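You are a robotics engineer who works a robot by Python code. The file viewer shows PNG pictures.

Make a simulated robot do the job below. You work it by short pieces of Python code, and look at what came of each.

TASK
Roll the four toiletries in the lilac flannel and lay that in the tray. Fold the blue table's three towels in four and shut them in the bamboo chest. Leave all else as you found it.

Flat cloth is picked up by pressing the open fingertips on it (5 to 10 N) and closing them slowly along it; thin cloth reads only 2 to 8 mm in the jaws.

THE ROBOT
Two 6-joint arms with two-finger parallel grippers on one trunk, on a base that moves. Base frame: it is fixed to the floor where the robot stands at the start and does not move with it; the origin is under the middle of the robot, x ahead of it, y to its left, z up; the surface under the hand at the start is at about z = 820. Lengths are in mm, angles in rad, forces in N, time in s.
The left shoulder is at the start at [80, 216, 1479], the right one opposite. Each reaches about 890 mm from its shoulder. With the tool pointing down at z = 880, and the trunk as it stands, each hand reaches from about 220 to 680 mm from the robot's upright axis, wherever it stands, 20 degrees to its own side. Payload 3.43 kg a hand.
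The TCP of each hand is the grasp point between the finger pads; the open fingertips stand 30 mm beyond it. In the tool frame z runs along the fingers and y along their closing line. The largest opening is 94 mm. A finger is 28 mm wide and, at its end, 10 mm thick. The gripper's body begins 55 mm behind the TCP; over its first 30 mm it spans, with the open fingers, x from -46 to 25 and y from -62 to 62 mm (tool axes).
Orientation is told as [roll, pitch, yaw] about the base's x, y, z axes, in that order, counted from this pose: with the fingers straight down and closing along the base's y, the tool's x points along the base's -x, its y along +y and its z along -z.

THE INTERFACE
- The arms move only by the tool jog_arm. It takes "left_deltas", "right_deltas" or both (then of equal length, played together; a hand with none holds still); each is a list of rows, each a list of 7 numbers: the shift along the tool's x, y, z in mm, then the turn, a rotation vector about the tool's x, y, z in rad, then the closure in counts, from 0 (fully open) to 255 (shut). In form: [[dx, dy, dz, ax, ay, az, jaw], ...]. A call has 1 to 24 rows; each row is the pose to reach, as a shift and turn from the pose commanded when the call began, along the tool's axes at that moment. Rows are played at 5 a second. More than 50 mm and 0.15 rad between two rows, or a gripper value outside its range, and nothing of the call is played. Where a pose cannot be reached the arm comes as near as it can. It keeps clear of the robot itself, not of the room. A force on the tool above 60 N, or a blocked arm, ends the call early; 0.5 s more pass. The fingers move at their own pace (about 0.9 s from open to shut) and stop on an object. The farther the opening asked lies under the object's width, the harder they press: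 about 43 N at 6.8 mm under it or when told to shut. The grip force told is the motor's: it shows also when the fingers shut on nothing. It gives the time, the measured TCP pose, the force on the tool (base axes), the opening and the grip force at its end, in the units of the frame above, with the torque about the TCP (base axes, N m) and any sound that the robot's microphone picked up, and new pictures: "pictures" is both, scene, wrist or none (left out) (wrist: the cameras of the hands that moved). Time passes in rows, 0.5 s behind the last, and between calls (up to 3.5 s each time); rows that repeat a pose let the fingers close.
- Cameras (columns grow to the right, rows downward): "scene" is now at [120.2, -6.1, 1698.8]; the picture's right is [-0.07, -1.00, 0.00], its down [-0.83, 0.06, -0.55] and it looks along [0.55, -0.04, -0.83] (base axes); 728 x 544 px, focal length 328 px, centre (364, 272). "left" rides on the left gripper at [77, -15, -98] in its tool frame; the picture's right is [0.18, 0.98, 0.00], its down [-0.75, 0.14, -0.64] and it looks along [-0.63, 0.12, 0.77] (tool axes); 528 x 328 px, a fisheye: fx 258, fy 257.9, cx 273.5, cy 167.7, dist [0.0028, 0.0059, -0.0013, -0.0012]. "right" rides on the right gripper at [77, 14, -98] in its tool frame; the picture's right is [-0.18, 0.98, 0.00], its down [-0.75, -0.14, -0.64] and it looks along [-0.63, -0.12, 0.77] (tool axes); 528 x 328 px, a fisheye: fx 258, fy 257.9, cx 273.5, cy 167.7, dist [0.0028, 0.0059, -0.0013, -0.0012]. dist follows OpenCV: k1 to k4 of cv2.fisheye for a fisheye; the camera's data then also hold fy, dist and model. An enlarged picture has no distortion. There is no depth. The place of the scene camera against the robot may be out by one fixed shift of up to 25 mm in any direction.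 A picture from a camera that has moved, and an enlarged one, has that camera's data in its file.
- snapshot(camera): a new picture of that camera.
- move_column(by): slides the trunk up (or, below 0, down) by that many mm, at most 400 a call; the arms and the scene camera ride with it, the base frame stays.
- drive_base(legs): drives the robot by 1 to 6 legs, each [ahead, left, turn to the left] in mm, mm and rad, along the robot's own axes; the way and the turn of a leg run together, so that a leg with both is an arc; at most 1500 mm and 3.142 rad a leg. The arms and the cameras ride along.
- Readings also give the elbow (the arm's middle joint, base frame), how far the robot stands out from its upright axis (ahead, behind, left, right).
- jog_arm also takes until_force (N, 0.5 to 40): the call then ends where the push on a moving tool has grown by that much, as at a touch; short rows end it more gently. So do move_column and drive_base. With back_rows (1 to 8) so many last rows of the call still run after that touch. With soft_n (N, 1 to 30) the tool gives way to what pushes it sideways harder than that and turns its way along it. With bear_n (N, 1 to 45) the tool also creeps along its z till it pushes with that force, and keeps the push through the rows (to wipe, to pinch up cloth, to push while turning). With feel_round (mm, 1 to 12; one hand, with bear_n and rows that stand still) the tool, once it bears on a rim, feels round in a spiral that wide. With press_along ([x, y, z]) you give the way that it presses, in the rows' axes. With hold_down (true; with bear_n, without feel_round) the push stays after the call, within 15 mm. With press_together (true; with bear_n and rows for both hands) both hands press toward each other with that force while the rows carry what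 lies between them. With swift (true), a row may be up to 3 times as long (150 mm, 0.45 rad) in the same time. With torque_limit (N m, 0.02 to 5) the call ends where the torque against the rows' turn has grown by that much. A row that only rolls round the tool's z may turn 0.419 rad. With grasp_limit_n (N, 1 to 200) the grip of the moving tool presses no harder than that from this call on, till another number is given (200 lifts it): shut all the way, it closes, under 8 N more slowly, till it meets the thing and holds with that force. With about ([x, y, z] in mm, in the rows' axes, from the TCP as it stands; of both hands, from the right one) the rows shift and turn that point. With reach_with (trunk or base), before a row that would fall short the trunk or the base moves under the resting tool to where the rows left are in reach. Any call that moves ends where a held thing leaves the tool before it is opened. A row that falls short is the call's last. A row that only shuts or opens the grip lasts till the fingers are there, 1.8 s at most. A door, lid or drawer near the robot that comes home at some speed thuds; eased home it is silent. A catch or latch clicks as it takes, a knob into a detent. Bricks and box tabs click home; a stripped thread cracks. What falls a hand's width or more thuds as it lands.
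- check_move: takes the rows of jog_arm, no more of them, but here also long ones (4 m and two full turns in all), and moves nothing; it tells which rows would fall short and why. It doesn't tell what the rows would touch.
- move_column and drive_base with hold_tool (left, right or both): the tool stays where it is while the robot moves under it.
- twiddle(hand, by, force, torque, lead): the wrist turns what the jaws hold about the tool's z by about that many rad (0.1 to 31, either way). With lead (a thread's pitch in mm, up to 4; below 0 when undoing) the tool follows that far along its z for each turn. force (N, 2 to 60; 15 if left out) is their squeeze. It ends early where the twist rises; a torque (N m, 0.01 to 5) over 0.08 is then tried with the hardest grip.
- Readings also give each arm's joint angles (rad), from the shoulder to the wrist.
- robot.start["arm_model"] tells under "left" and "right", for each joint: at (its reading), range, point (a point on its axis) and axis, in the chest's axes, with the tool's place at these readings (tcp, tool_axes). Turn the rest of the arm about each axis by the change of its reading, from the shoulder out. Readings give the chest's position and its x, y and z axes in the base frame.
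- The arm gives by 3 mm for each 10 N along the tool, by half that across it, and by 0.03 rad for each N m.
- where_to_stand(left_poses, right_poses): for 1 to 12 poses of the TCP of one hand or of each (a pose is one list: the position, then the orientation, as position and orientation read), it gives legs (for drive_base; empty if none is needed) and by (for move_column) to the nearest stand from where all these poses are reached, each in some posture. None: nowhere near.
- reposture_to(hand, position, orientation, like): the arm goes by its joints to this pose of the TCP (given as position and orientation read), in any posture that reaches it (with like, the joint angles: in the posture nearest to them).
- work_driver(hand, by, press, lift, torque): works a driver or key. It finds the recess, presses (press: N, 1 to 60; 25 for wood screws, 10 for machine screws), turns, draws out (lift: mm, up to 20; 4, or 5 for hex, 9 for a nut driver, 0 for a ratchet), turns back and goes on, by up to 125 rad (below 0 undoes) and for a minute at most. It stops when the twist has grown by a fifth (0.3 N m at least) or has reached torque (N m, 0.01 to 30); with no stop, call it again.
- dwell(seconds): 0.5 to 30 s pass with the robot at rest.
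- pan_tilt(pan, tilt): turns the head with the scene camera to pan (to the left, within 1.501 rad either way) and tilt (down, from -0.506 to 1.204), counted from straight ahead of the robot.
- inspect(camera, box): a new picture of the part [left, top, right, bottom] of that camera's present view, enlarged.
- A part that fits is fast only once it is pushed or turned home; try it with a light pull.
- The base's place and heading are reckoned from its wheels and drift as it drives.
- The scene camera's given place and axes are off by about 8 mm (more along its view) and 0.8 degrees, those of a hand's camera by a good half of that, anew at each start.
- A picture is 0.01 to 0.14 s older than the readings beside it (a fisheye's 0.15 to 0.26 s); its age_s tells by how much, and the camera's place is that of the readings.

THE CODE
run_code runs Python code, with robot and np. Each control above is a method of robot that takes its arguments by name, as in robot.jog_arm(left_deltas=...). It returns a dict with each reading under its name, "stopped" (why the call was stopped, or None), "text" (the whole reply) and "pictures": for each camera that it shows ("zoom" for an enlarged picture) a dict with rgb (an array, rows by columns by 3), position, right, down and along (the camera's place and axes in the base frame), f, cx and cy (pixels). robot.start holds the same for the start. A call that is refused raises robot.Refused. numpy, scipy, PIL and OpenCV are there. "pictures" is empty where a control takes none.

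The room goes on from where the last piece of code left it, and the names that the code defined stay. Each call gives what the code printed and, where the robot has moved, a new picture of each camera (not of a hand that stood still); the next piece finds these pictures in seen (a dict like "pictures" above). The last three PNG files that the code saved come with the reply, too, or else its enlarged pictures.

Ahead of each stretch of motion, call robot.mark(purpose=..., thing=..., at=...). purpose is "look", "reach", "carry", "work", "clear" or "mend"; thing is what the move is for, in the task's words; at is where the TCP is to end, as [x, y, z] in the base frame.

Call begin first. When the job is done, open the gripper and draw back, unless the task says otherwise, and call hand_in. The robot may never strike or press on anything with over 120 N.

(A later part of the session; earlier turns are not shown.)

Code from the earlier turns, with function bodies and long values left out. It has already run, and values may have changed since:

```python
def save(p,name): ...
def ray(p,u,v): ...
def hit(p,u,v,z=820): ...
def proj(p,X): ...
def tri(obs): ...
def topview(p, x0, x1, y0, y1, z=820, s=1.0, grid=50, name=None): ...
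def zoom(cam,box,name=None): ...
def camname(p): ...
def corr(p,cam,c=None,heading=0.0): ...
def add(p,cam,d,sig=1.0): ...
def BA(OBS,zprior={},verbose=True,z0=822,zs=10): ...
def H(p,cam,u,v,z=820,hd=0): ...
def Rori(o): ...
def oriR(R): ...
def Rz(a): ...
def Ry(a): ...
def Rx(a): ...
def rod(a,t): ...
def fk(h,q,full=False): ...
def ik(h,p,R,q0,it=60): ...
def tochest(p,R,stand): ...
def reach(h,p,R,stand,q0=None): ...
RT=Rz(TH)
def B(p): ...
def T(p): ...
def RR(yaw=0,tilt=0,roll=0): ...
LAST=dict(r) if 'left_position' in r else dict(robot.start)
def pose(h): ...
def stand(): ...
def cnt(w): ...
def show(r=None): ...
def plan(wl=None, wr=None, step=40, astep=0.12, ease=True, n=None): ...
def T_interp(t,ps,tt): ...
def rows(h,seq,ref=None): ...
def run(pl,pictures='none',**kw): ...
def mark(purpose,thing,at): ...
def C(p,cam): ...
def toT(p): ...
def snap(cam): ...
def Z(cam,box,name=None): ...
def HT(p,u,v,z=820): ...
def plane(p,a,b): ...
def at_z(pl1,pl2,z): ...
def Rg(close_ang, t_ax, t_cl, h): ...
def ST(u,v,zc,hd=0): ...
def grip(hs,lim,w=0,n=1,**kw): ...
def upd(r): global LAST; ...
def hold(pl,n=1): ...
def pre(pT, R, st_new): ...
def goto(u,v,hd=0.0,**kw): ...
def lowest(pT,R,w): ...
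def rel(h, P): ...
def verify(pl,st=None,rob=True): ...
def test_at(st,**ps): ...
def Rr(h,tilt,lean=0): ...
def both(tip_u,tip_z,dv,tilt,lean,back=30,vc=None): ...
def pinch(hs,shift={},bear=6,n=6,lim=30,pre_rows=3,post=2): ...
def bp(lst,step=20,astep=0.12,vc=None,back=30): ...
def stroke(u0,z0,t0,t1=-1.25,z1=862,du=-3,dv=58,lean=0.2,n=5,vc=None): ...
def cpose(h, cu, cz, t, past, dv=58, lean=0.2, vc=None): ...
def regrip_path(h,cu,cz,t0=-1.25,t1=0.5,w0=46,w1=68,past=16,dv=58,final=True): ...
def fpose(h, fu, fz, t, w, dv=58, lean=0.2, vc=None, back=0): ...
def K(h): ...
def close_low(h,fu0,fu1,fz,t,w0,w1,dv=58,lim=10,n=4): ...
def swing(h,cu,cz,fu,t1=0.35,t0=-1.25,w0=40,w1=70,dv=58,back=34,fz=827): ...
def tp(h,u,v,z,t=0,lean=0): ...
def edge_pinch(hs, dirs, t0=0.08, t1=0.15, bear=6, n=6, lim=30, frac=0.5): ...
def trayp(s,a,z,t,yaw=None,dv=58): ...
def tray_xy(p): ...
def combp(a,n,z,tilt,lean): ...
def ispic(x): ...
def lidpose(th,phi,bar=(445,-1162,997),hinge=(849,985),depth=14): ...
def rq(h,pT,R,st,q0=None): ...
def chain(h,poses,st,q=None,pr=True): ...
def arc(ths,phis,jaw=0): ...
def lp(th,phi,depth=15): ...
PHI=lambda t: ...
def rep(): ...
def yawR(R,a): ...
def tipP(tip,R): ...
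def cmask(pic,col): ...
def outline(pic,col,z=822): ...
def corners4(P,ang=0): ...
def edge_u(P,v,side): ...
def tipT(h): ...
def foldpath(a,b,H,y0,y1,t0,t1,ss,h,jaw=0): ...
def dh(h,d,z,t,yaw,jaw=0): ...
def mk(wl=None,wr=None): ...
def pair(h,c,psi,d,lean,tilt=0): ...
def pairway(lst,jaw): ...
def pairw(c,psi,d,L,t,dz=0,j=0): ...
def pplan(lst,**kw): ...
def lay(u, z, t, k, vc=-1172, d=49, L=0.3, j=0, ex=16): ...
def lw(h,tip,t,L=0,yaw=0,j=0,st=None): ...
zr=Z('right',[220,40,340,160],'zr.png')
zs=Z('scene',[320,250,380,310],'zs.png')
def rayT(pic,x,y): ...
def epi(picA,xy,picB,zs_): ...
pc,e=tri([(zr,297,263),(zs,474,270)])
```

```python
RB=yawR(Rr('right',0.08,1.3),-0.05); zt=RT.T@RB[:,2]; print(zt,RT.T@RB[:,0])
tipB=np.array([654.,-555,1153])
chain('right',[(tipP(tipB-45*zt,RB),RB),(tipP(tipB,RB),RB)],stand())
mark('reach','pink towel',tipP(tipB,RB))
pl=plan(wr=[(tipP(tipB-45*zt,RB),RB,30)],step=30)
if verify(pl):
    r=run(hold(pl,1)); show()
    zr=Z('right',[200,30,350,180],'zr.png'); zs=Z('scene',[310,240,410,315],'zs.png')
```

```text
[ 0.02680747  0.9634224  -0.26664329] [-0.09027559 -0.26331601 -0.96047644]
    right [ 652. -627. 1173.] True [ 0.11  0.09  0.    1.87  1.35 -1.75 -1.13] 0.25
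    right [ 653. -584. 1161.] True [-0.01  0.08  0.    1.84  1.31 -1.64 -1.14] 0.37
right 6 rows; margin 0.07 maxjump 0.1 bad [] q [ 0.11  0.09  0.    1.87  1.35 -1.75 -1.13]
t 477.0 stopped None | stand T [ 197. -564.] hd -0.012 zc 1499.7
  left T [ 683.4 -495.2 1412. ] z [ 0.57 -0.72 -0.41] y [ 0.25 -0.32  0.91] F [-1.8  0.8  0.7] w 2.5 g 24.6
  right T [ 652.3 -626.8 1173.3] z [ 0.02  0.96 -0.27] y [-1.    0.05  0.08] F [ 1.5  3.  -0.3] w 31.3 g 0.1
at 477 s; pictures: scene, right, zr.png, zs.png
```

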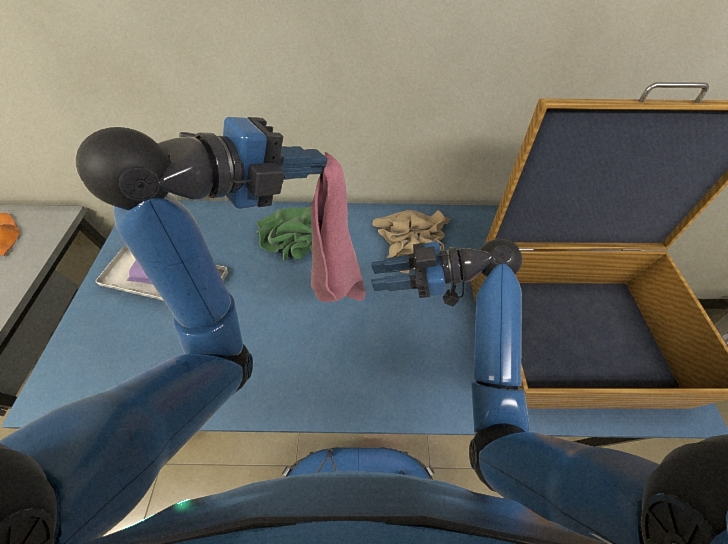

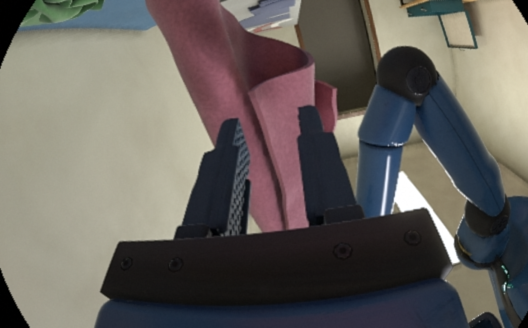

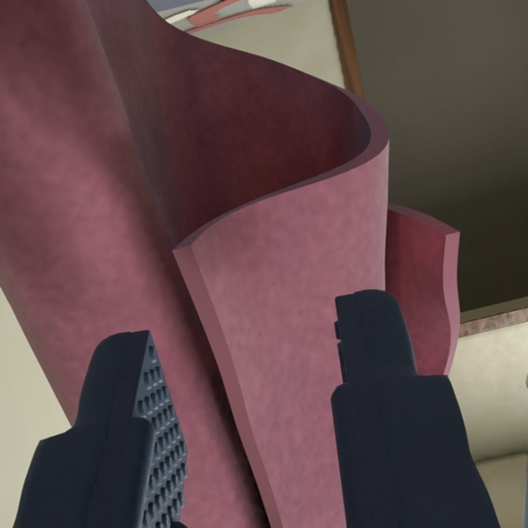

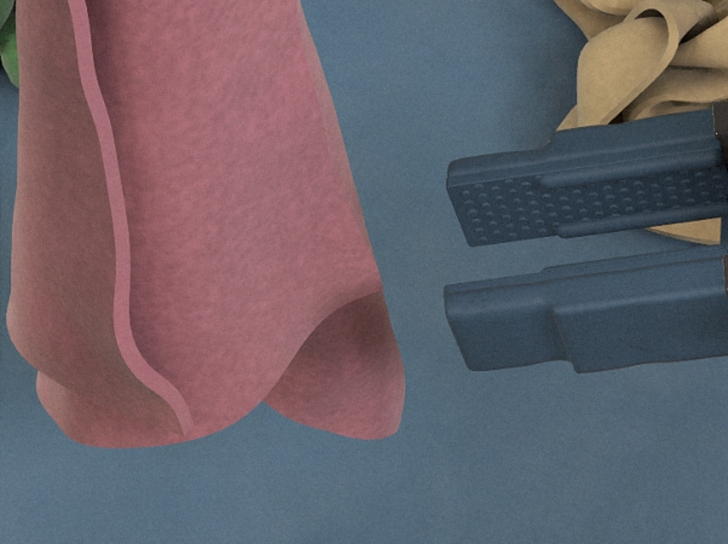

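```python
pc,e=tri([(zr,184,248),(zs,383,291)]); print(np.round(pc,1),e)
def intool(h,X):
    p,R=pose(h); return np.round(R.T@(B(X)-p),1)
print('corner in tool',intool('right',pc))
# the scene camera's view of my own fingertips, as a check
p,R=pose('right')
for sy in (-1,1):
    X=T(p+R@np.array([14,sy*15.6,30])); print(np.round(X),proj(zs,X),proj(zr,X))
for q in [(350,299),(320,320),(360,200)]:
    print(q,[(np.round(HT(zs,*q,z)).tolist(),np.round(proj(zr,HT(zs,*q,z))).tolist()) for z in ([1134,1138,1142] if q[1]>250 else [1160,1170,1180])])
```

```text
[ 662.3 -580.6 1140.4] [array([ 8.9, -9.9]), array([ 2.2, -8.8])]
corner in tool [ 18.4 -10.3  53.6]
[ 667. -602. 1151.] [[463.38972936 247.58684968]] [[161.35017142 320.39769062]]
[ 636. -601. 1153.] [[460.85496449 339.48903578]] [[336.45188728 290.2869585 ]]
(350, 299) [([661.0, -571.0, 1134.0], [[200.0, 198.0]]), ([658.0, -571.0, 1138.0], [[217.0, 215.0]]), ([656.0, -571.0, 1142.0], [[233.0, 231.0]])]
(320, 320) [([654.0, -562.0, 1134.0], [[237.0, 185.0]]), ([651.0, -562.0, 1138.0], [[253.0, 202.0]]), ([649.0, -562.0, 1142.0], [[269.0, 218.0]])]
(360, 200) [([677.0, -574.0, 1160.0], [[160.0, 342.0]]), ([670.0, -574.0, 1170.0], [[202.0, 378.0]]), ([664.0, -574.0, 1180.0], [[243.0, 414.0]])]
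at 477 s; pictures: none, as the robot has not moved
```

```python
p,R=pose('right'); pn=T(p); zt=RT.T@R[:,2]
pl=mk(wr=[(pn+[4,0,0]+k*zt,R,30) for k in (10,22,33,41,45,45)])
r=run(hold(pl,1)); show()
zr=Z('right',[200,30,350,180],'zr.png'); zs=Z('scene',[310,240,410,315],'zs.png')
```

```text
t 479.0 stopped None | stand T [ 197. -564.] hd -0.012 zc 1499.7
  left T [ 683.4 -494.8 1412. ] z [ 0.57 -0.72 -0.41] y [ 0.25 -0.32  0.91] F [-1.8  0.9  0.7] w 2.5 g 25.1
  right T [ 657.5 -583.7 1160.8] z [ 0.02  0.96 -0.27] y [-1.    0.05  0.08] F [0.1 1.4 0.7] w 28.2 g 0.1
at 479 s; pictures: scene, right, zr.png, zs.png
```

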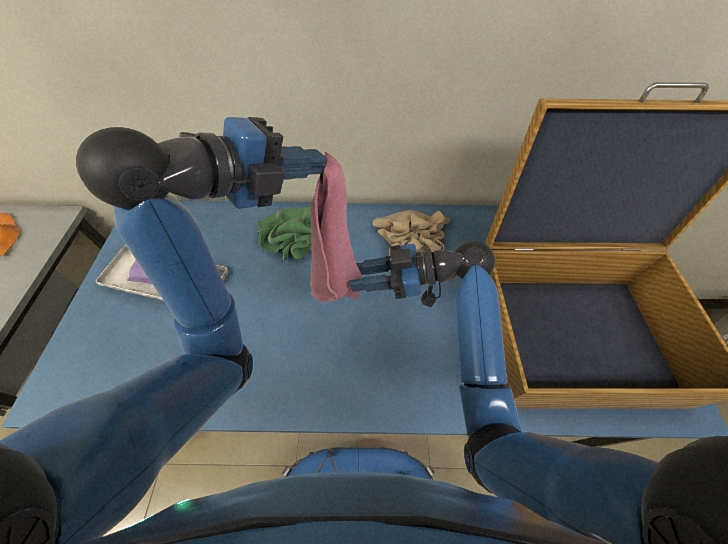

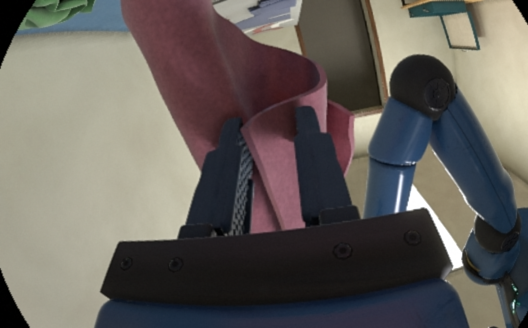

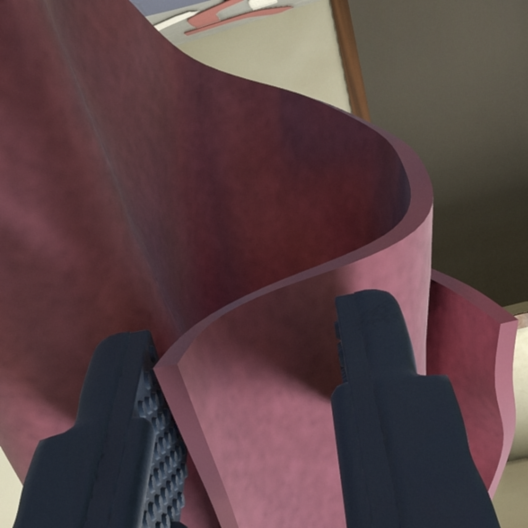

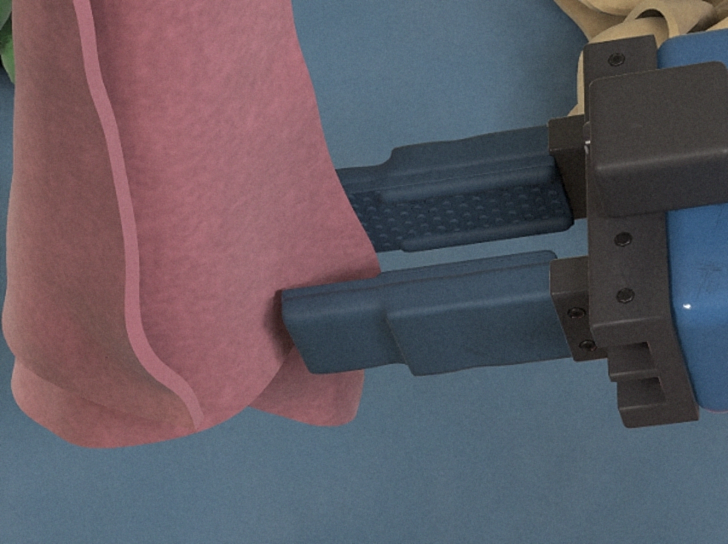

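```python
grip(['right'],30); show(); print(np.linalg.norm(tipT('left')-tipT('right')))
mark('work','pink towel',[690,-690,1200])
WL=[lw('left',[700,-470,1335],-1.05,0,-0.55),lw('left',[700,-440,1255],-0.85,0,-0.22),lw('left',[700,-432,1180],-0.65,0,0)]
WR=[lw('right',[672,-625,1150],-0.15,0.85,0),lw('right',[690,-676,1165],-0.45,0.4,0),lw('right',[700,-690,1180],-0.65,0,0)]
pl=plan(wl=WL,wr=WR,step=28,astep=0.11)
print([round(float(np.linalg.norm((a[0]+30*a[1][:,2])-(b[0]+30*b[1][:,2])))) for a,b in zip(pl['left'],pl['right'])])
if LAST['right_width']>1.2 and verify(pl):
    r=run(hold(pl,2)); show()
    zs=Z('scene',[260,200,460,350],'zs.png')
```

```text
t 481.2 stopped None | stand T [ 197. -564.] hd -0.012 zc 1499.7
  left T [ 683.3 -494.8 1412.1] z [ 0.57 -0.72 -0.41] y [ 0.25 -0.32  0.91] F [-1.8  0.8  0.7] w 2.5 g 24.9
  right T [ 657.  -583.7 1161.3] z [ 0.02  0.96 -0.27] y [-1.    0.05  0.08] F [ 1.2  1.9 -0.2] w 2.8 g 43.1
253.30056331527487
[250, 245, 243, 242, 243, 243, 246, 249, 252, 253, 252, 252, 254, 256, 258]
left 15 rows; margin 0.0 maxjump 0.1 bad [2, 3, 4, 5, 6, 7, 8] q [-0.28  0.08  0.    2.39 -0.18 -1.84 -1.39]
right 15 rows; margin 0.07 maxjump 0.15 bad [] q [-0.32  0.1   0.    2.37 -0.19 -1.83 -1.37]
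check: left hand would fall short: row 3, 4, 5, 6, 7, 8, 9, 10, 11 (row 3: joint 3 at its end (1 is at the shoulder); short by 5.0 mm and 0.017 rad; another posture of the arm reaches the last pose; with reach_with the robot looks for a place from which the rows are in reach)
at 481 s; pictures: scene, right
```

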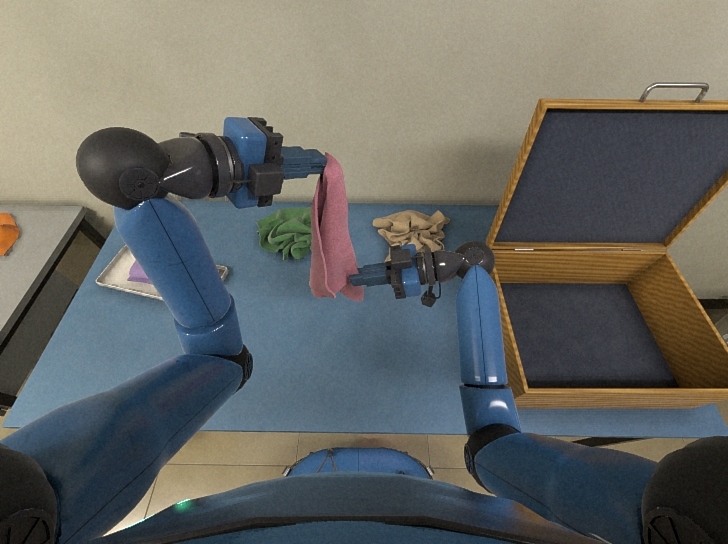

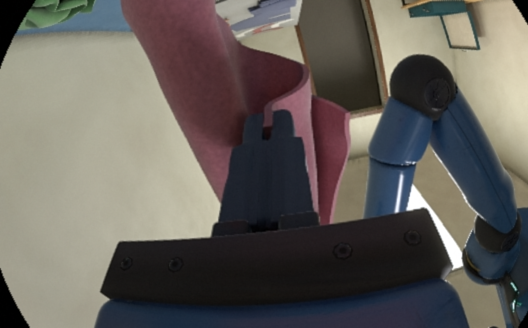

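```python
WL=[lw('left',[735,-475,1335],-1.0,0,-0.55),lw('left',[765,-442,1255],-0.8,0,-0.22),lw('left',[780,-431,1170],-0.55,0,0)]
WR=[lw('right',[705,-625,1150],-0.15,0.85,0),lw('right',[755,-676,1160],-0.4,0.4,0),lw('right',[780,-689,1170],-0.55,0,0)]
pl=plan(wl=WL,wr=WR,step=28,astep=0.11)
def seps(pl): return [round(float(np.linalg.norm((a[0]+30*a[1][:,2])-(b[0]+30*b[1][:,2])))) for a,b in zip(pl['left'],pl['right'])]
print(seps(pl))
if verify(pl):
    r=run(hold(pl,2)); show()
    zs=Z('scene',[260,180,460,330],'zs.png')
```

```text
[250, 245, 242, 240, 240, 241, 243, 247, 251, 253, 252, 252, 254, 256, 258]
left 15 rows; margin 0.06 maxjump 0.09 bad [] q [-0.2   0.3   0.    2.08 -0.12 -1.84 -1.42]
right 15 rows; margin 0.09 maxjump 0.13 bad [] q [-0.24  0.32  0.    2.06 -0.13 -1.83 -1.4 ]
t 487.9 stopped None | stand T [ 197. -564.] hd -0.012 zc 1499.7
  left T [ 764.2 -431.5 1195.5] z [ 0.52 -0.   -0.85] y [0.85 0.   0.52] F [-2.9  2.  -1. ] w 2.5 g 24.9
  right T [ 764.  -689.4 1194.7] z [ 0.52  0.   -0.85] y [-0.85  0.   -0.52] F [-0.5  3.1 -0.8] w 3.1 g 26.1
at 488 s; pictures: scene, right, left, zs.png
```

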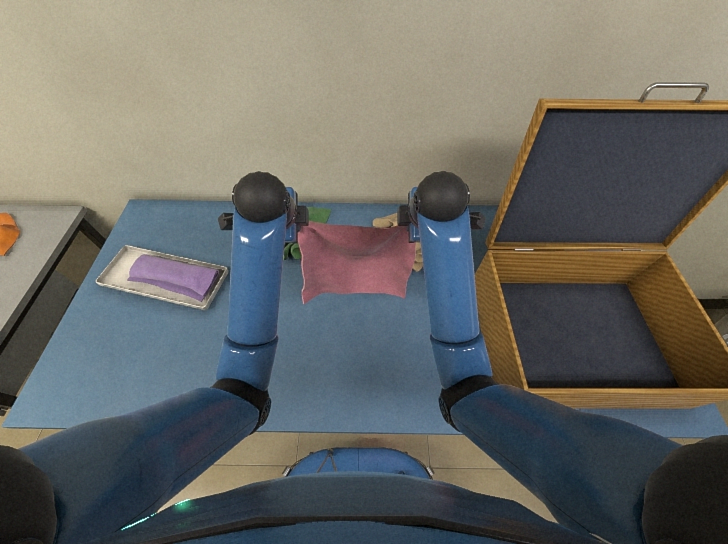

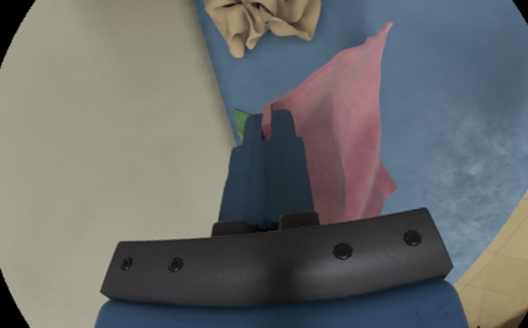

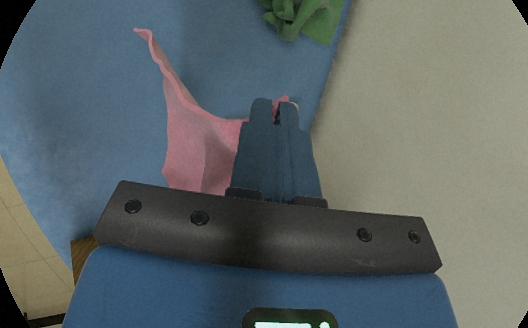

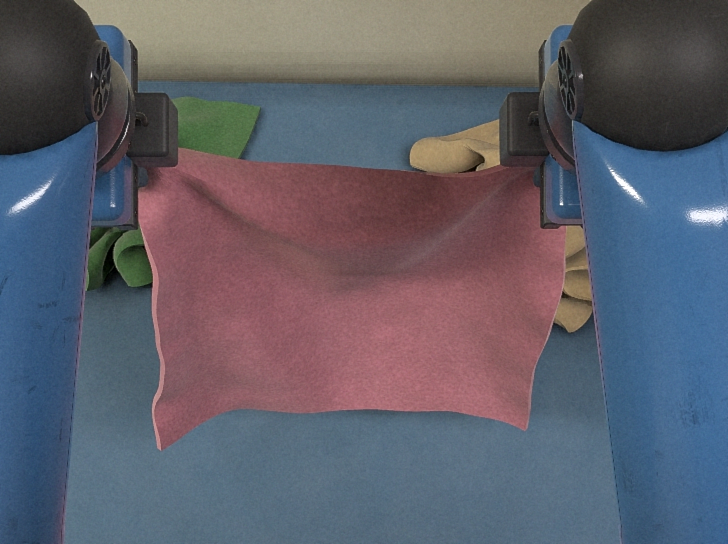

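```python
def two(u,z,t,vc,sep,j=0,st=None,L=0,du=0):
    return lw('left',[u+du,vc+sep/2,z],t,L,0,j,st), lw('right',[u-du,vc-sep/2,z],t,L,0,j,st)
def tplan(seq,**kw):
    W=[two(*x) for x in seq]; return plan(wl=[w[0] for w in W],wr=[w[1] for w in W],**kw)
vc=-560
mark('work','pink towel',[770,-695,950])
seq=[(680,1150,-0.52,vc,268,0,28),(585,1130,-0.48,vc,269,0,22),(572,1106,-0.42,vc,269,0,12),(605,1085,-0.4,vc,269,0,22),(665,1032,-0.3,vc,269,0,28),(725,974,-0.2,vc,269,0,28),(775,925,-0.12,vc,269,0,28)]
pl=tplan(seq)
if verify(pl):
    r=run(hold(pl,2)); show()
    zs=Z('scene',[270,260,460,402],'zs.png')
```

```text
left 22 rows; margin 0.0 maxjump 0.16 bad [] q [-0.15  0.34  0.    1.31 -0.02 -1.53 -1.41]
right 22 rows; margin 0.02 maxjump 0.16 bad [] q [-0.19  0.36  0.    1.28 -0.02 -1.52 -1.39]
t 493.2 stopped None | stand T [ 197. -564.] hd -0.012 zc 1499.7
  left T [ 770.4 -424.6  955. ] z [ 0.12 -0.   -0.99] y [ 0.99 -0.01  0.12] F [ 2.  -0.6  0.3] w 2.5 g 24.8
  right T [ 772.8 -694.4  954.4] z [ 0.12  0.   -0.99] y [-0.99  0.   -0.12] F [1.3 1.6 1.8] w 3.1 g 25.9
at 493 s; pictures: scene, right, left, zs.png
```

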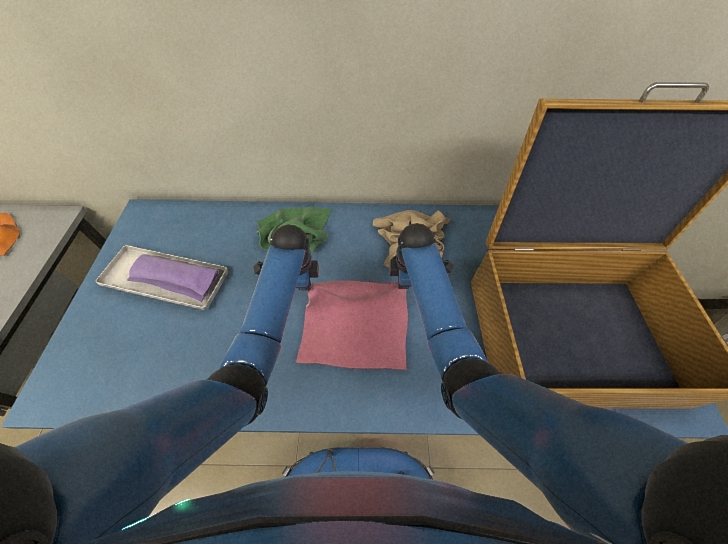

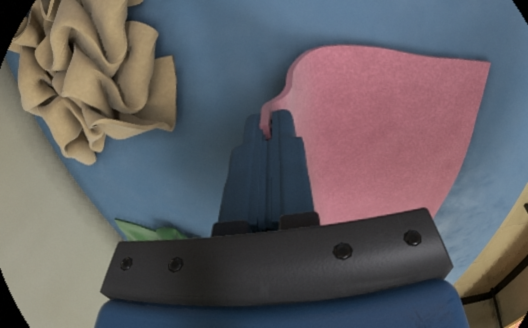

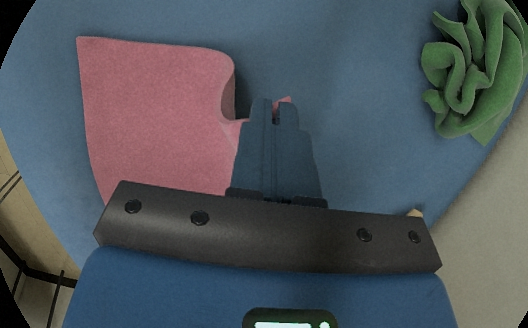

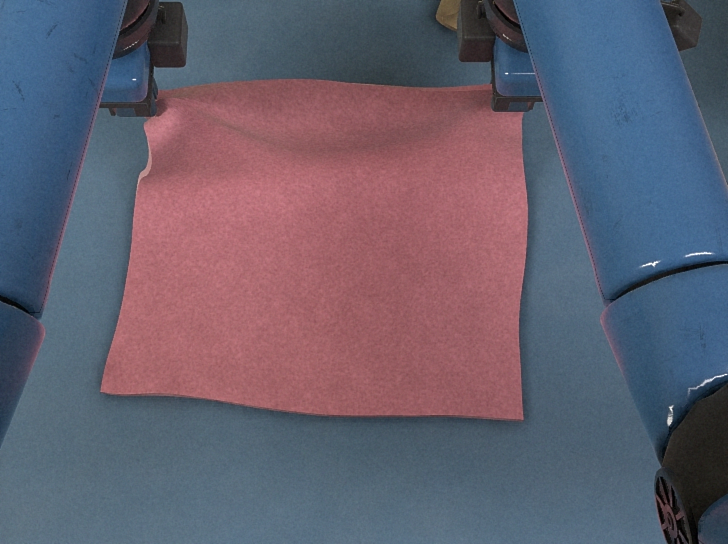

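```python
l=snap('left'); rr_=snap('right')
print('scene NL',np.round(HT(zs,101,392,822),1),'NR',np.round(HT(zs,523,419,822),1),'mid',np.round(HT(zs,320,414,822),1))
print('hand NL',np.round(HT(l,77,37.5,822),1),'NR',np.round(HT(rr_,490,62,822),1))
print(tipT('left'),tipT('right'))
zl=Z('left',[190,40,340,160],'zl.png'); zr=Z('right',[210,40,340,160],'zr.png')
```

```text
scene NL [ 591.7 -400.8  822. ] NR [ 571.5 -700.5  822. ] mid [ 575.5 -557.   822. ]
hand NL [ 594.2 -399.6  822. ] NR [ 569.6 -698.1  822. ]
[ 774.05625658 -424.58587483  925.22298322] [ 776.38585071 -694.35450821  924.61580049]
at 493 s; pictures: zl.png, zr.png
```

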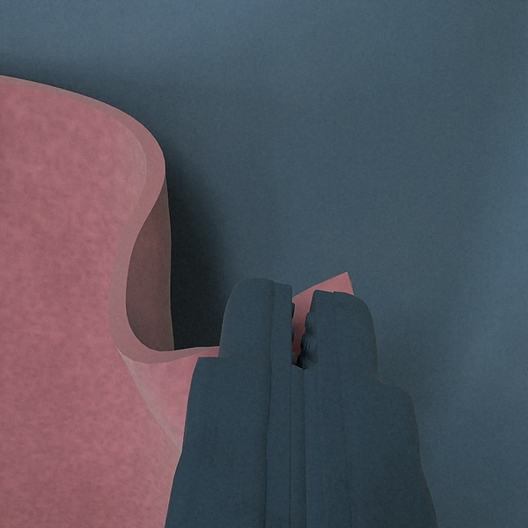

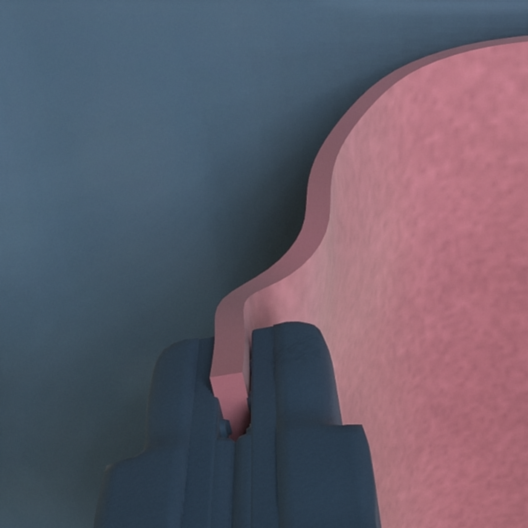

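```python
NEAR={'left':np.array([593.,-414.]),'right':np.array([571.,-682.])}; yw=-0.05
def dn(h,d,z,t,j=0,st=None):
    tip=[*(NEAR[h]+d*np.array([np.cos(yw),np.sin(yw)])),820+z]
    return lw(h,tip,t,0,yw,j,st)
sl=[(168,112,-0.15),(142,100,-0.2),(105,68,-0.3),(70,42,-0.4),(44,24,-0.5)]
sr=[(166,124,-0.15),(138,108,-0.2),(100,74,-0.3),(62,44,-0.4),(30,23,-0.5)]
mark('work','pink towel',dn('right',*sr[-1])[0])
pl=plan(wl=[dn('left',*x) for x in sl],wr=[dn('right',*x) for x in sr],step=20)
print(seps(pl))
if verify(pl):
    r=run(hold(pl,2)); show()
    zs=Z('scene',[280,290,440,410],'zs.png'); zl=Z('left',[170,10,470,210],'zl.png'); zr=Z('right',[80,10,380,210],'zr.png')
```

```text
[269, 269, 269, 269, 269, 269, 269, 269, 269, 269, 269, 270, 270]
left 13 rows; margin 0.46 maxjump 0.09 bad [] q [-0.23 -0.25  0.    1.65 -0.12 -0.92 -1.33]
right 13 rows; margin 0.4 maxjump 0.11 bad [] q [-0.45 -0.29  0.    1.68 -0.28 -0.96 -0.97]
t 496.4 stopped None | stand T [ 197. -564.] hd -0.012 zc 1499.7
  left T [ 622.3 -416.   871.2] z [ 0.47 -0.02 -0.88] y [ 0.88 -0.04  0.47] F [ 0.3  1.5 -1. ] w 2.5 g 24.1
  right T [ 586.3 -683.8  869.3] z [ 0.48 -0.02 -0.88] y [-0.88  0.04 -0.48] F [-0.6  0.9  0.5] w 3.1 g 26.5
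at 496 s; pictures: scene, right, left, zs.png, zl.png, zr.png
```

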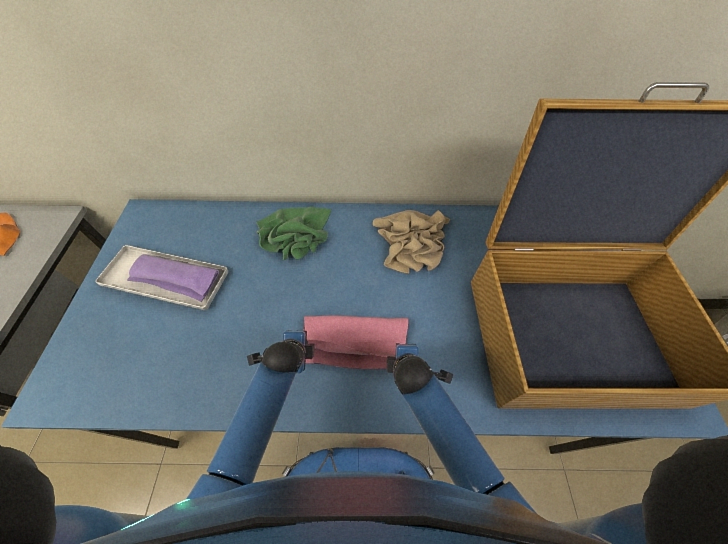

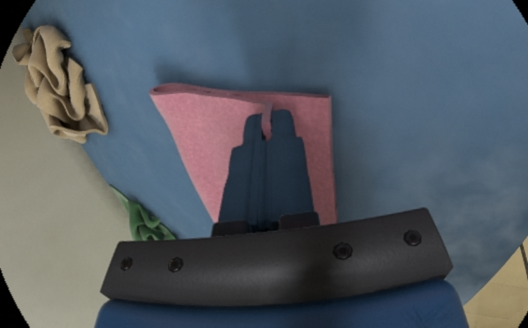

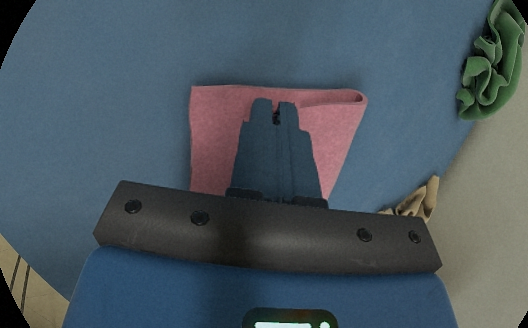

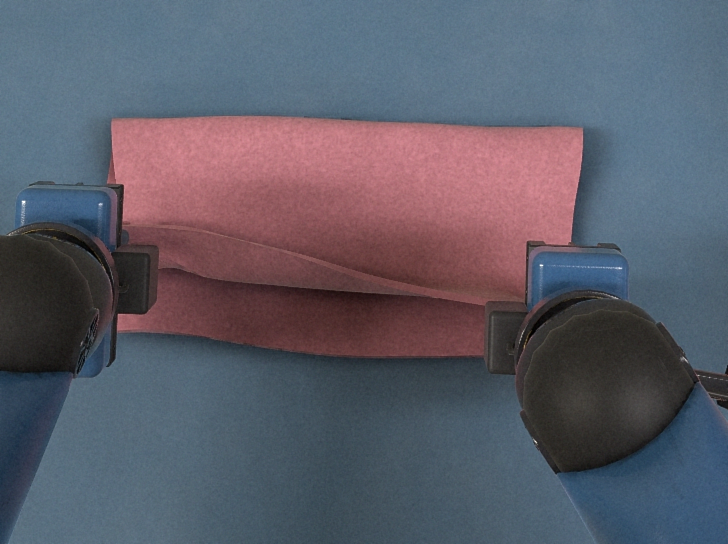

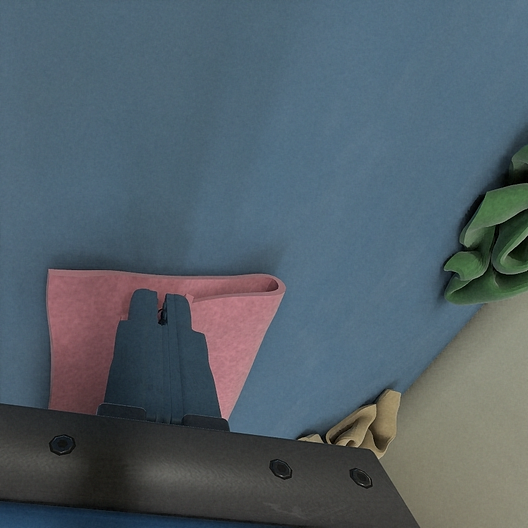

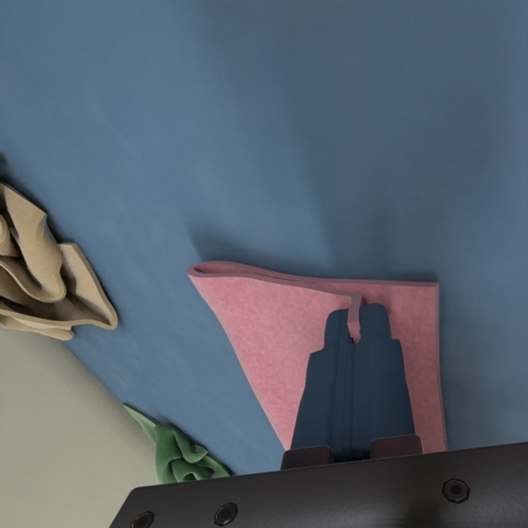

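```python
print('crease scene',np.round(HT(zs,112,120,830),1),np.round(HT(zs,583,128,830),1),np.round(HT(zs,350,120,830),1))
print('crease hands',np.round(HT(zl,286,288,829),1),np.round(HT(zr,187,272,828),1))
print('near corners',np.round(HT(zl,49,270,821),1),np.round(HT(zr,438,283,821),1),'mid',np.round(HT(zs,350,356,822),1))
print('top edge',[np.round(HT(zs,*q,845)).tolist() for q in [(180,225),(300,258),(420,290)]],'bulge',[np.round(HT(zs,*q,832)).tolist() for q in [(180,268),(300,288),(420,295)]])
print(tipT('left'),tipT('right'))
zl2=Z('left',[220,60,340,150],'zl.png')
```

```text
crease scene [ 725.1 -411.7  830. ] [ 719.  -716.3  830. ] [ 724.8 -565.5  830. ]
crease hands [ 735.4 -415.1  829. ] [ 736.4 -708.1  828. ]
near corners [ 595.1 -397.4  821. ] [ 572.3 -697.2  821. ] mid [ 574.2 -566.3  822. ]
top edge [[648.0, -462.0, 845.0], [627.0, -536.0, 845.0], [607.0, -608.0, 845.0]] bulge [[625.0, -462.0, 832.0], [613.0, -536.0, 832.0], [608.0, -608.0, 832.0]]
[ 636.48916888 -416.49498762  844.78703112] [ 600.67712099 -684.51053178  842.98691907]
at 496 s; pictures: zl.png
```

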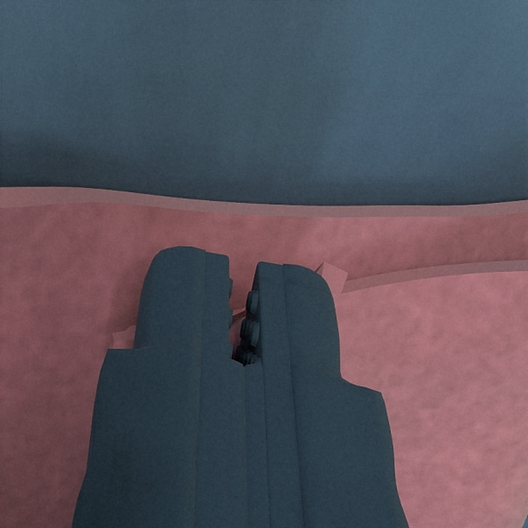

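```python
NEAR={'left':np.array([595.,-413.]),'right':np.array([572.3,-681.])}
sl=[(90,70,-0.4),(150,104,-0.3),(172,98,-0.25),(142,80,-0.3),(110,56,-0.4),(80,36,-0.5),(55,22,-0.6)]
sr=[(70,66,-0.4),(130,114,-0.3),(152,118,-0.25),(128,106,-0.3),(94,76,-0.4),(56,45,-0.5),(21,21,-0.55)]
mark('work','pink towel',dn('right',*sr[-1])[0])
pl=plan(wl=[dn('left',*x) for x in sl],wr=[dn('right',*x) for x in sr],step=22)
print(seps(pl))
if verify(pl):
    r=run(hold(pl,2)); show()
    zs=Z('scene',[280,290,440,410],'zs.png'); zl=Z('left',[150,30,390,190],'zl.png'); zr=Z('right',[130,30,370,190],'zr.png')
```

```text
[271, 271, 271, 270, 270, 270, 270, 271, 271, 271, 271, 271, 271, 271, 271, 271, 272, 272]
left 18 rows; margin 0.6 maxjump 0.09 bad [] q [-0.23 -0.25  0.    1.61 -0.16 -0.77 -1.29]
right 18 rows; margin 0.51 maxjump 0.09 bad [] q [-0.5  -0.32  0.    1.68 -0.35 -0.9  -0.88]
t 500.9 stopped None | stand T [ 197. -564.] hd -0.012 zc 1499.7
  left T [ 632.  -415.   866.5] z [ 0.57 -0.03 -0.82] y [ 0.82 -0.04  0.57] F [-1.8  0.2 -0.8] w 2.5 g 24.5
  right T [ 577.  -681.3  866.2] z [ 0.52 -0.03 -0.85] y [-0.85  0.04 -0.53] F [-0.2  3.2  0.6] w 3.1 g 25.8
at 501 s; pictures: scene, right, left, zs.png, zl.png, zr.png
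```

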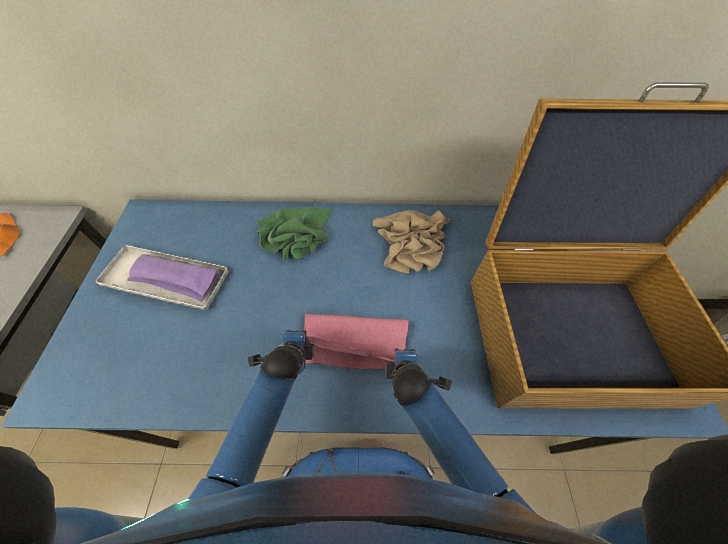

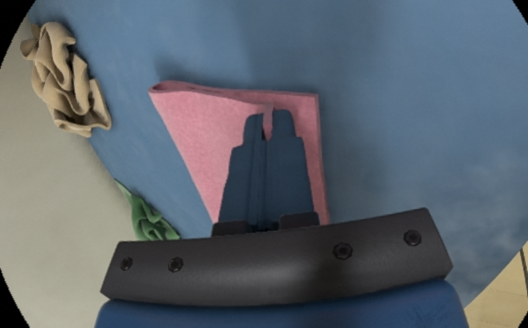

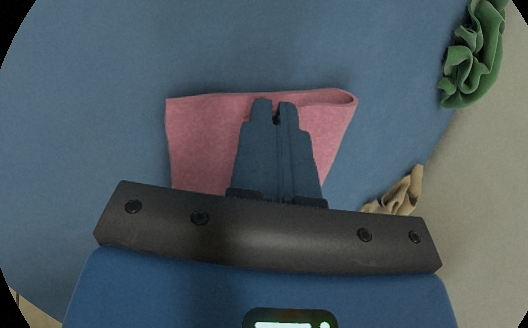

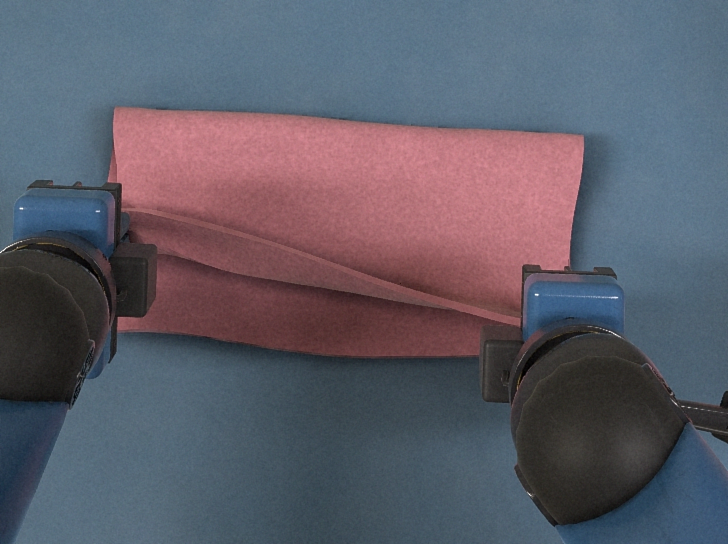

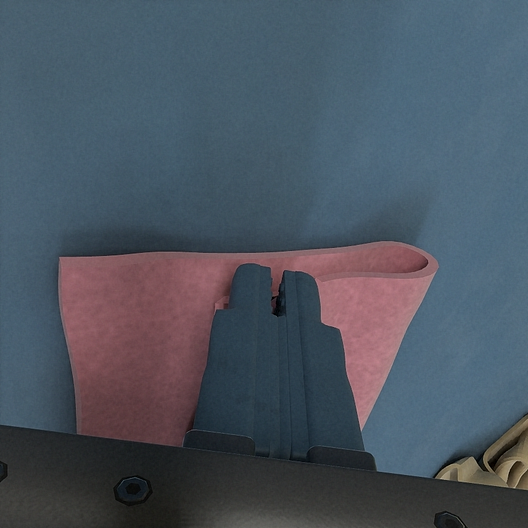

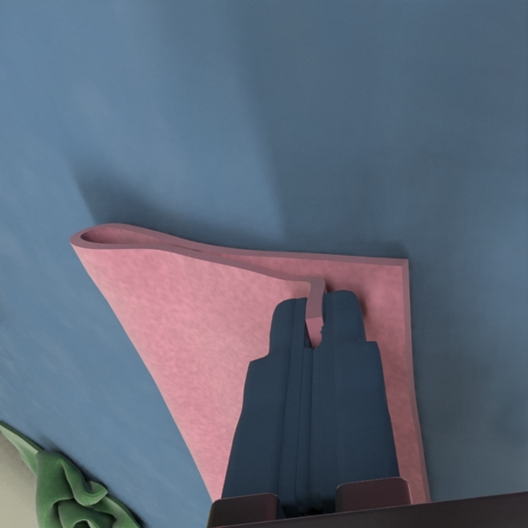

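```python
sl=[(55,23,-0.6,0),(54,25,-0.6,22),(52,25,-0.58,22),(48,25,-0.52,22),(36,24,-0.42,22),(22,24,-0.32,22),(8,28,-0.25,22),(0,45,-0.2,22)]
pl=mk(wl=[dn('left',*x) for x in sl])
mark('clear','pink towel',dn('left',*sl[-1])[0])
if verify(pl):
    r=run(hold(pl,1)); show()
    zs=Z('scene',[280,290,440,410],'zs.png'); zl=Z('left',[170,20,450,200],'zl.png')
```

```text
left 8 rows; margin 0.65 maxjump 0.13 bad [] q [-0.21 -0.21  0.    1.76 -0.04 -1.36 -1.39]
t 503.0 stopped None | stand T [ 197. -564.] hd -0.012 zc 1499.7
  left T [ 589.3 -412.5  894.8] z [ 0.2  -0.02 -0.98] y [ 0.98 -0.05  0.2 ] F [-1.6  0.3  0.6] w 22.3 g 0.1
  right T [ 577.4 -681.3  866.7] z [ 0.52 -0.03 -0.85] y [-0.85  0.04 -0.52] F [-0.5  2.3  0.3] w 3.1 g 26.0
at 503 s; pictures: scene, left, zs.png, zl.png
```

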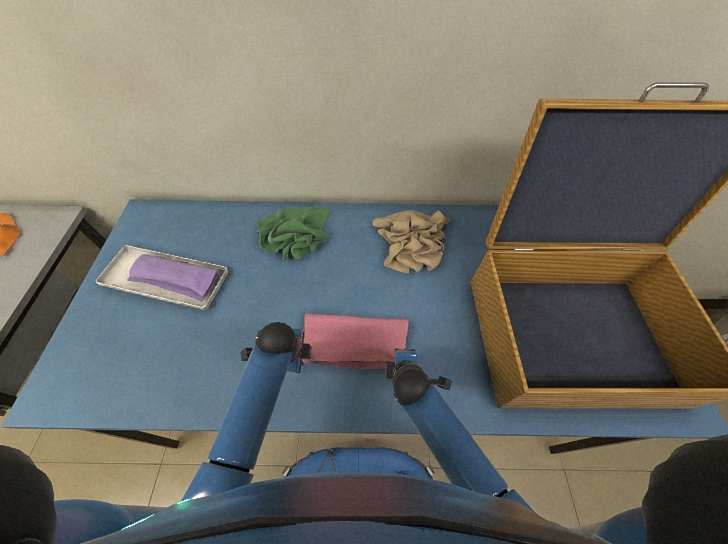

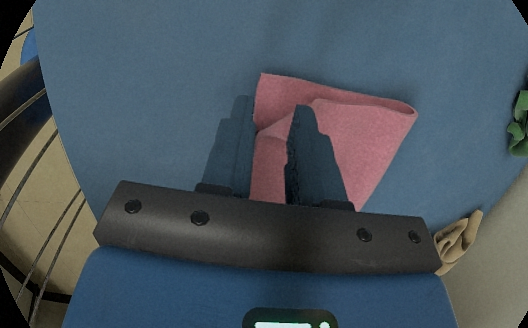

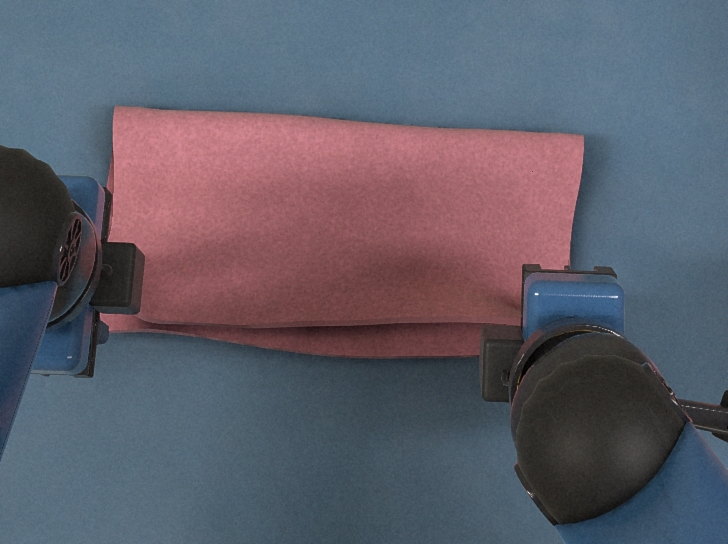

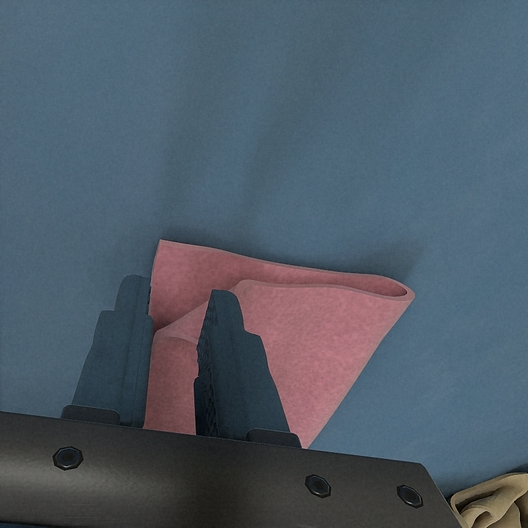

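```python
sr=[(16,19,-0.55,0),(14,21,-0.55,20),(13,21,-0.55,20),(12,22,-0.53,20),(4,30,-0.48,20),(-4,48,-0.35,24)]
pl=mk(wr=[dn('right',*x) for x in sr])
if verify(pl):
    r=run(hold(pl,1)); show()
    zs=Z('scene',[285,300,425,385],'zs.png'); zl=Z('left',[235,60,355,170],'zl.png'); zr=Z('right',[110,30,370,200],'zr.png')
```

```text
right 6 rows; margin 0.74 maxjump 0.2 bad [] q [-0.46 -0.31  0.    1.83 -0.18 -1.21 -1.04]
t 504.7 stopped None | stand T [ 197. -564.] hd -0.012 zc 1499.7
  left T [ 589.7 -412.5  894.6] z [ 0.2  -0.02 -0.98] y [ 0.98 -0.05  0.2 ] F [-1.5  0.3  0.9] w 22.3 g 0.1
  right T [ 557.9 -680.4  896.1] z [ 0.34 -0.02 -0.94] y [-0.94  0.05 -0.34] F [-0.4  0.7 -1. ] w 23.9 g 0.1
at 505 s; pictures: scene, right, zs.png, zl.png, zr.png
```

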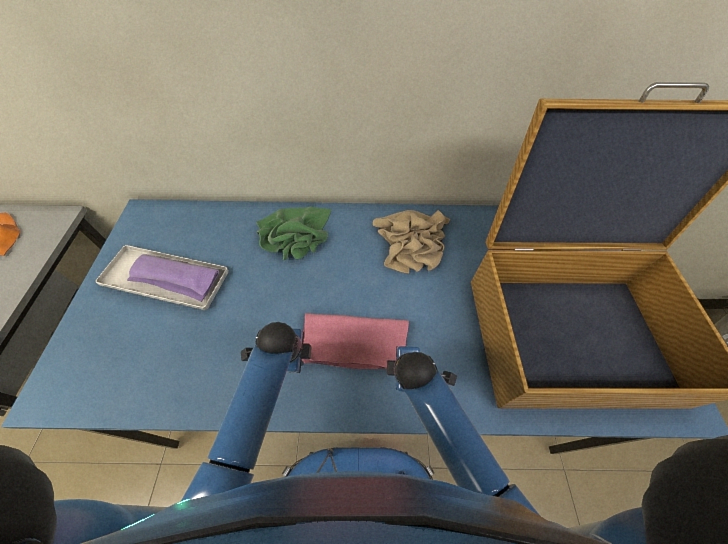

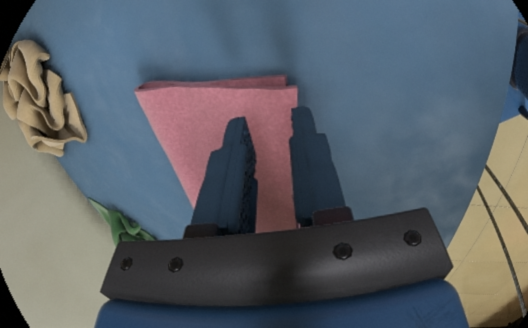

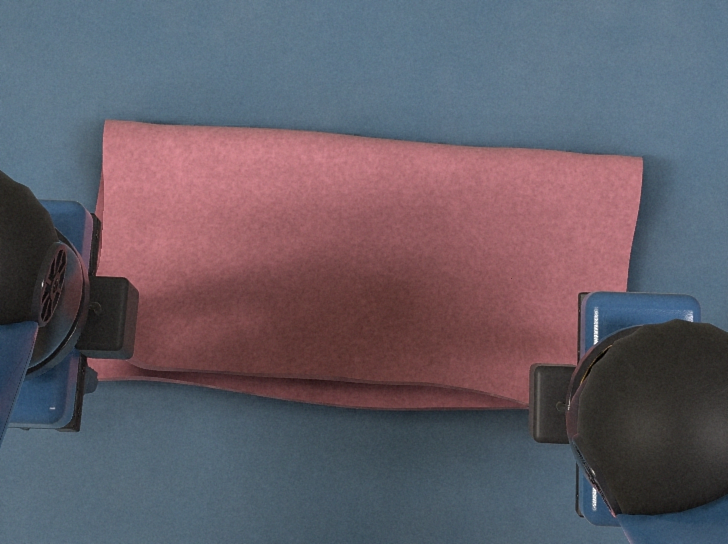

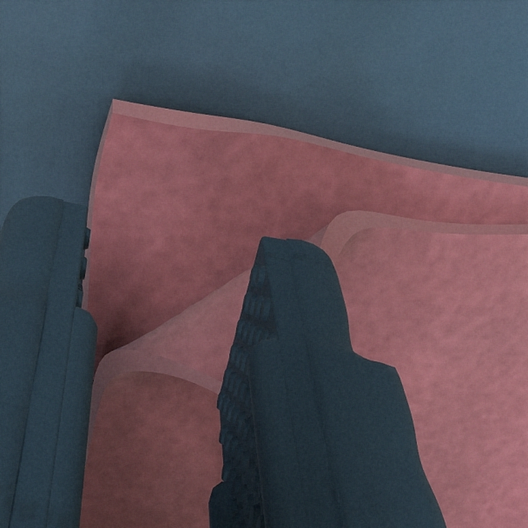

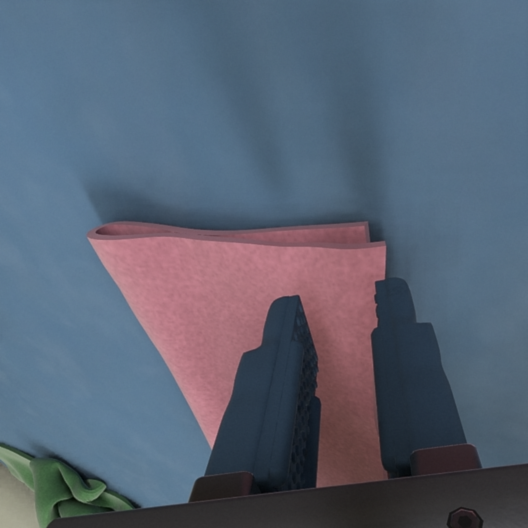

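```python
for nm,q,z in [('crease L',(105,121),829),('crease R',(643,157),829),('crease M',(375,137),829),('top edge M',(345,381),826),('bot edge M',(345,407),822)]:
    print(nm,np.round(HT(zs,*q,z)[:2],1))
print('R top',np.round(HT(zr,385,243,824),1),'R bot',np.round(HT(zr,367,222,821),1),'L bot',np.round(HT(zl,113,100,821),1))
psi=-np.pi/2-0.095; c=np.array([654,-555.5,850.])
mark('reach','pink towel',pair('right',c,psi,48,0.3)[0])
r=robot.move_column(by=-110,hold_tool='both'); upd(r); show()
lst=[([610,-550,875],-0.55,110,0.1),([640,-553,866],-1.1,78,0.22),(c,psi,48,0.3)]
pl=plan(**pairway(lst,72),step=35)
if verify(pl):
    r=run(hold(pl,1)); show()
```

```text
crease L [ 735.1 -412.8]
crease R [ 712.4 -716.8]
crease M [ 724.9 -566.1]
top edge M [ 586.7 -551. ]
bot edge M [ 574.3 -551.1]
R top [ 565.3 -689.   824. ] R bot [ 572.5 -697.3  821. ] L bot [ 593.6 -397.4  821. ]
t 507.0 stopped None | stand T [ 197. -564.] hd -0.012 zc 1389.4
  left T [ 590.  -412.4  895. ] z [ 0.2  -0.02 -0.98] y [ 0.98 -0.05  0.2 ] F [-1.9  1.4  0.1] w 22.3 g 0.0
  right T [ 558.  -680.3  896.4] z [ 0.35 -0.02 -0.94] y [-0.94  0.05 -0.35] F [0.  1.5 1.4] w 23.9 g 0.1
left 16 rows; margin 0.07 maxjump 0.1 bad [] q [-0.4   0.55  0.    1.06  0.1  -1.89 -2.8 ]
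right 16 rows; margin 0.15 maxjump 0.15 bad [] q [-0.74  0.    0.    1.83 -0.22 -1.63  0.79]
t 510.6 stopped stopped in row 16 (left hand): the arm was blocked (arm near the other arm); the commanded pose is now the measured one | stand T [ 197. -564.] hd -0.012 zc 1389.4
  left T [ 713.3 -551.   881.7] z [-0.28 -0.01 -0.96] y [ 0.04 -1.   -0.  ] F [ 0.4 -1.6 -2.2] w 72.2 g 0.1
  right T [ 588.1 -558.   882.5] z [ 0.27  0.   -0.96] y [-0.03  1.   -0.01] F [-0.1  1.8  0.2] w 71.6 g 0.1
  >> stops so far: 1
  >> stopped in row 16 (left hand): the arm was blocked (arm near the other arm); the commanded pose is now the measured one
at 511 s; pictures: scene, right, left
```

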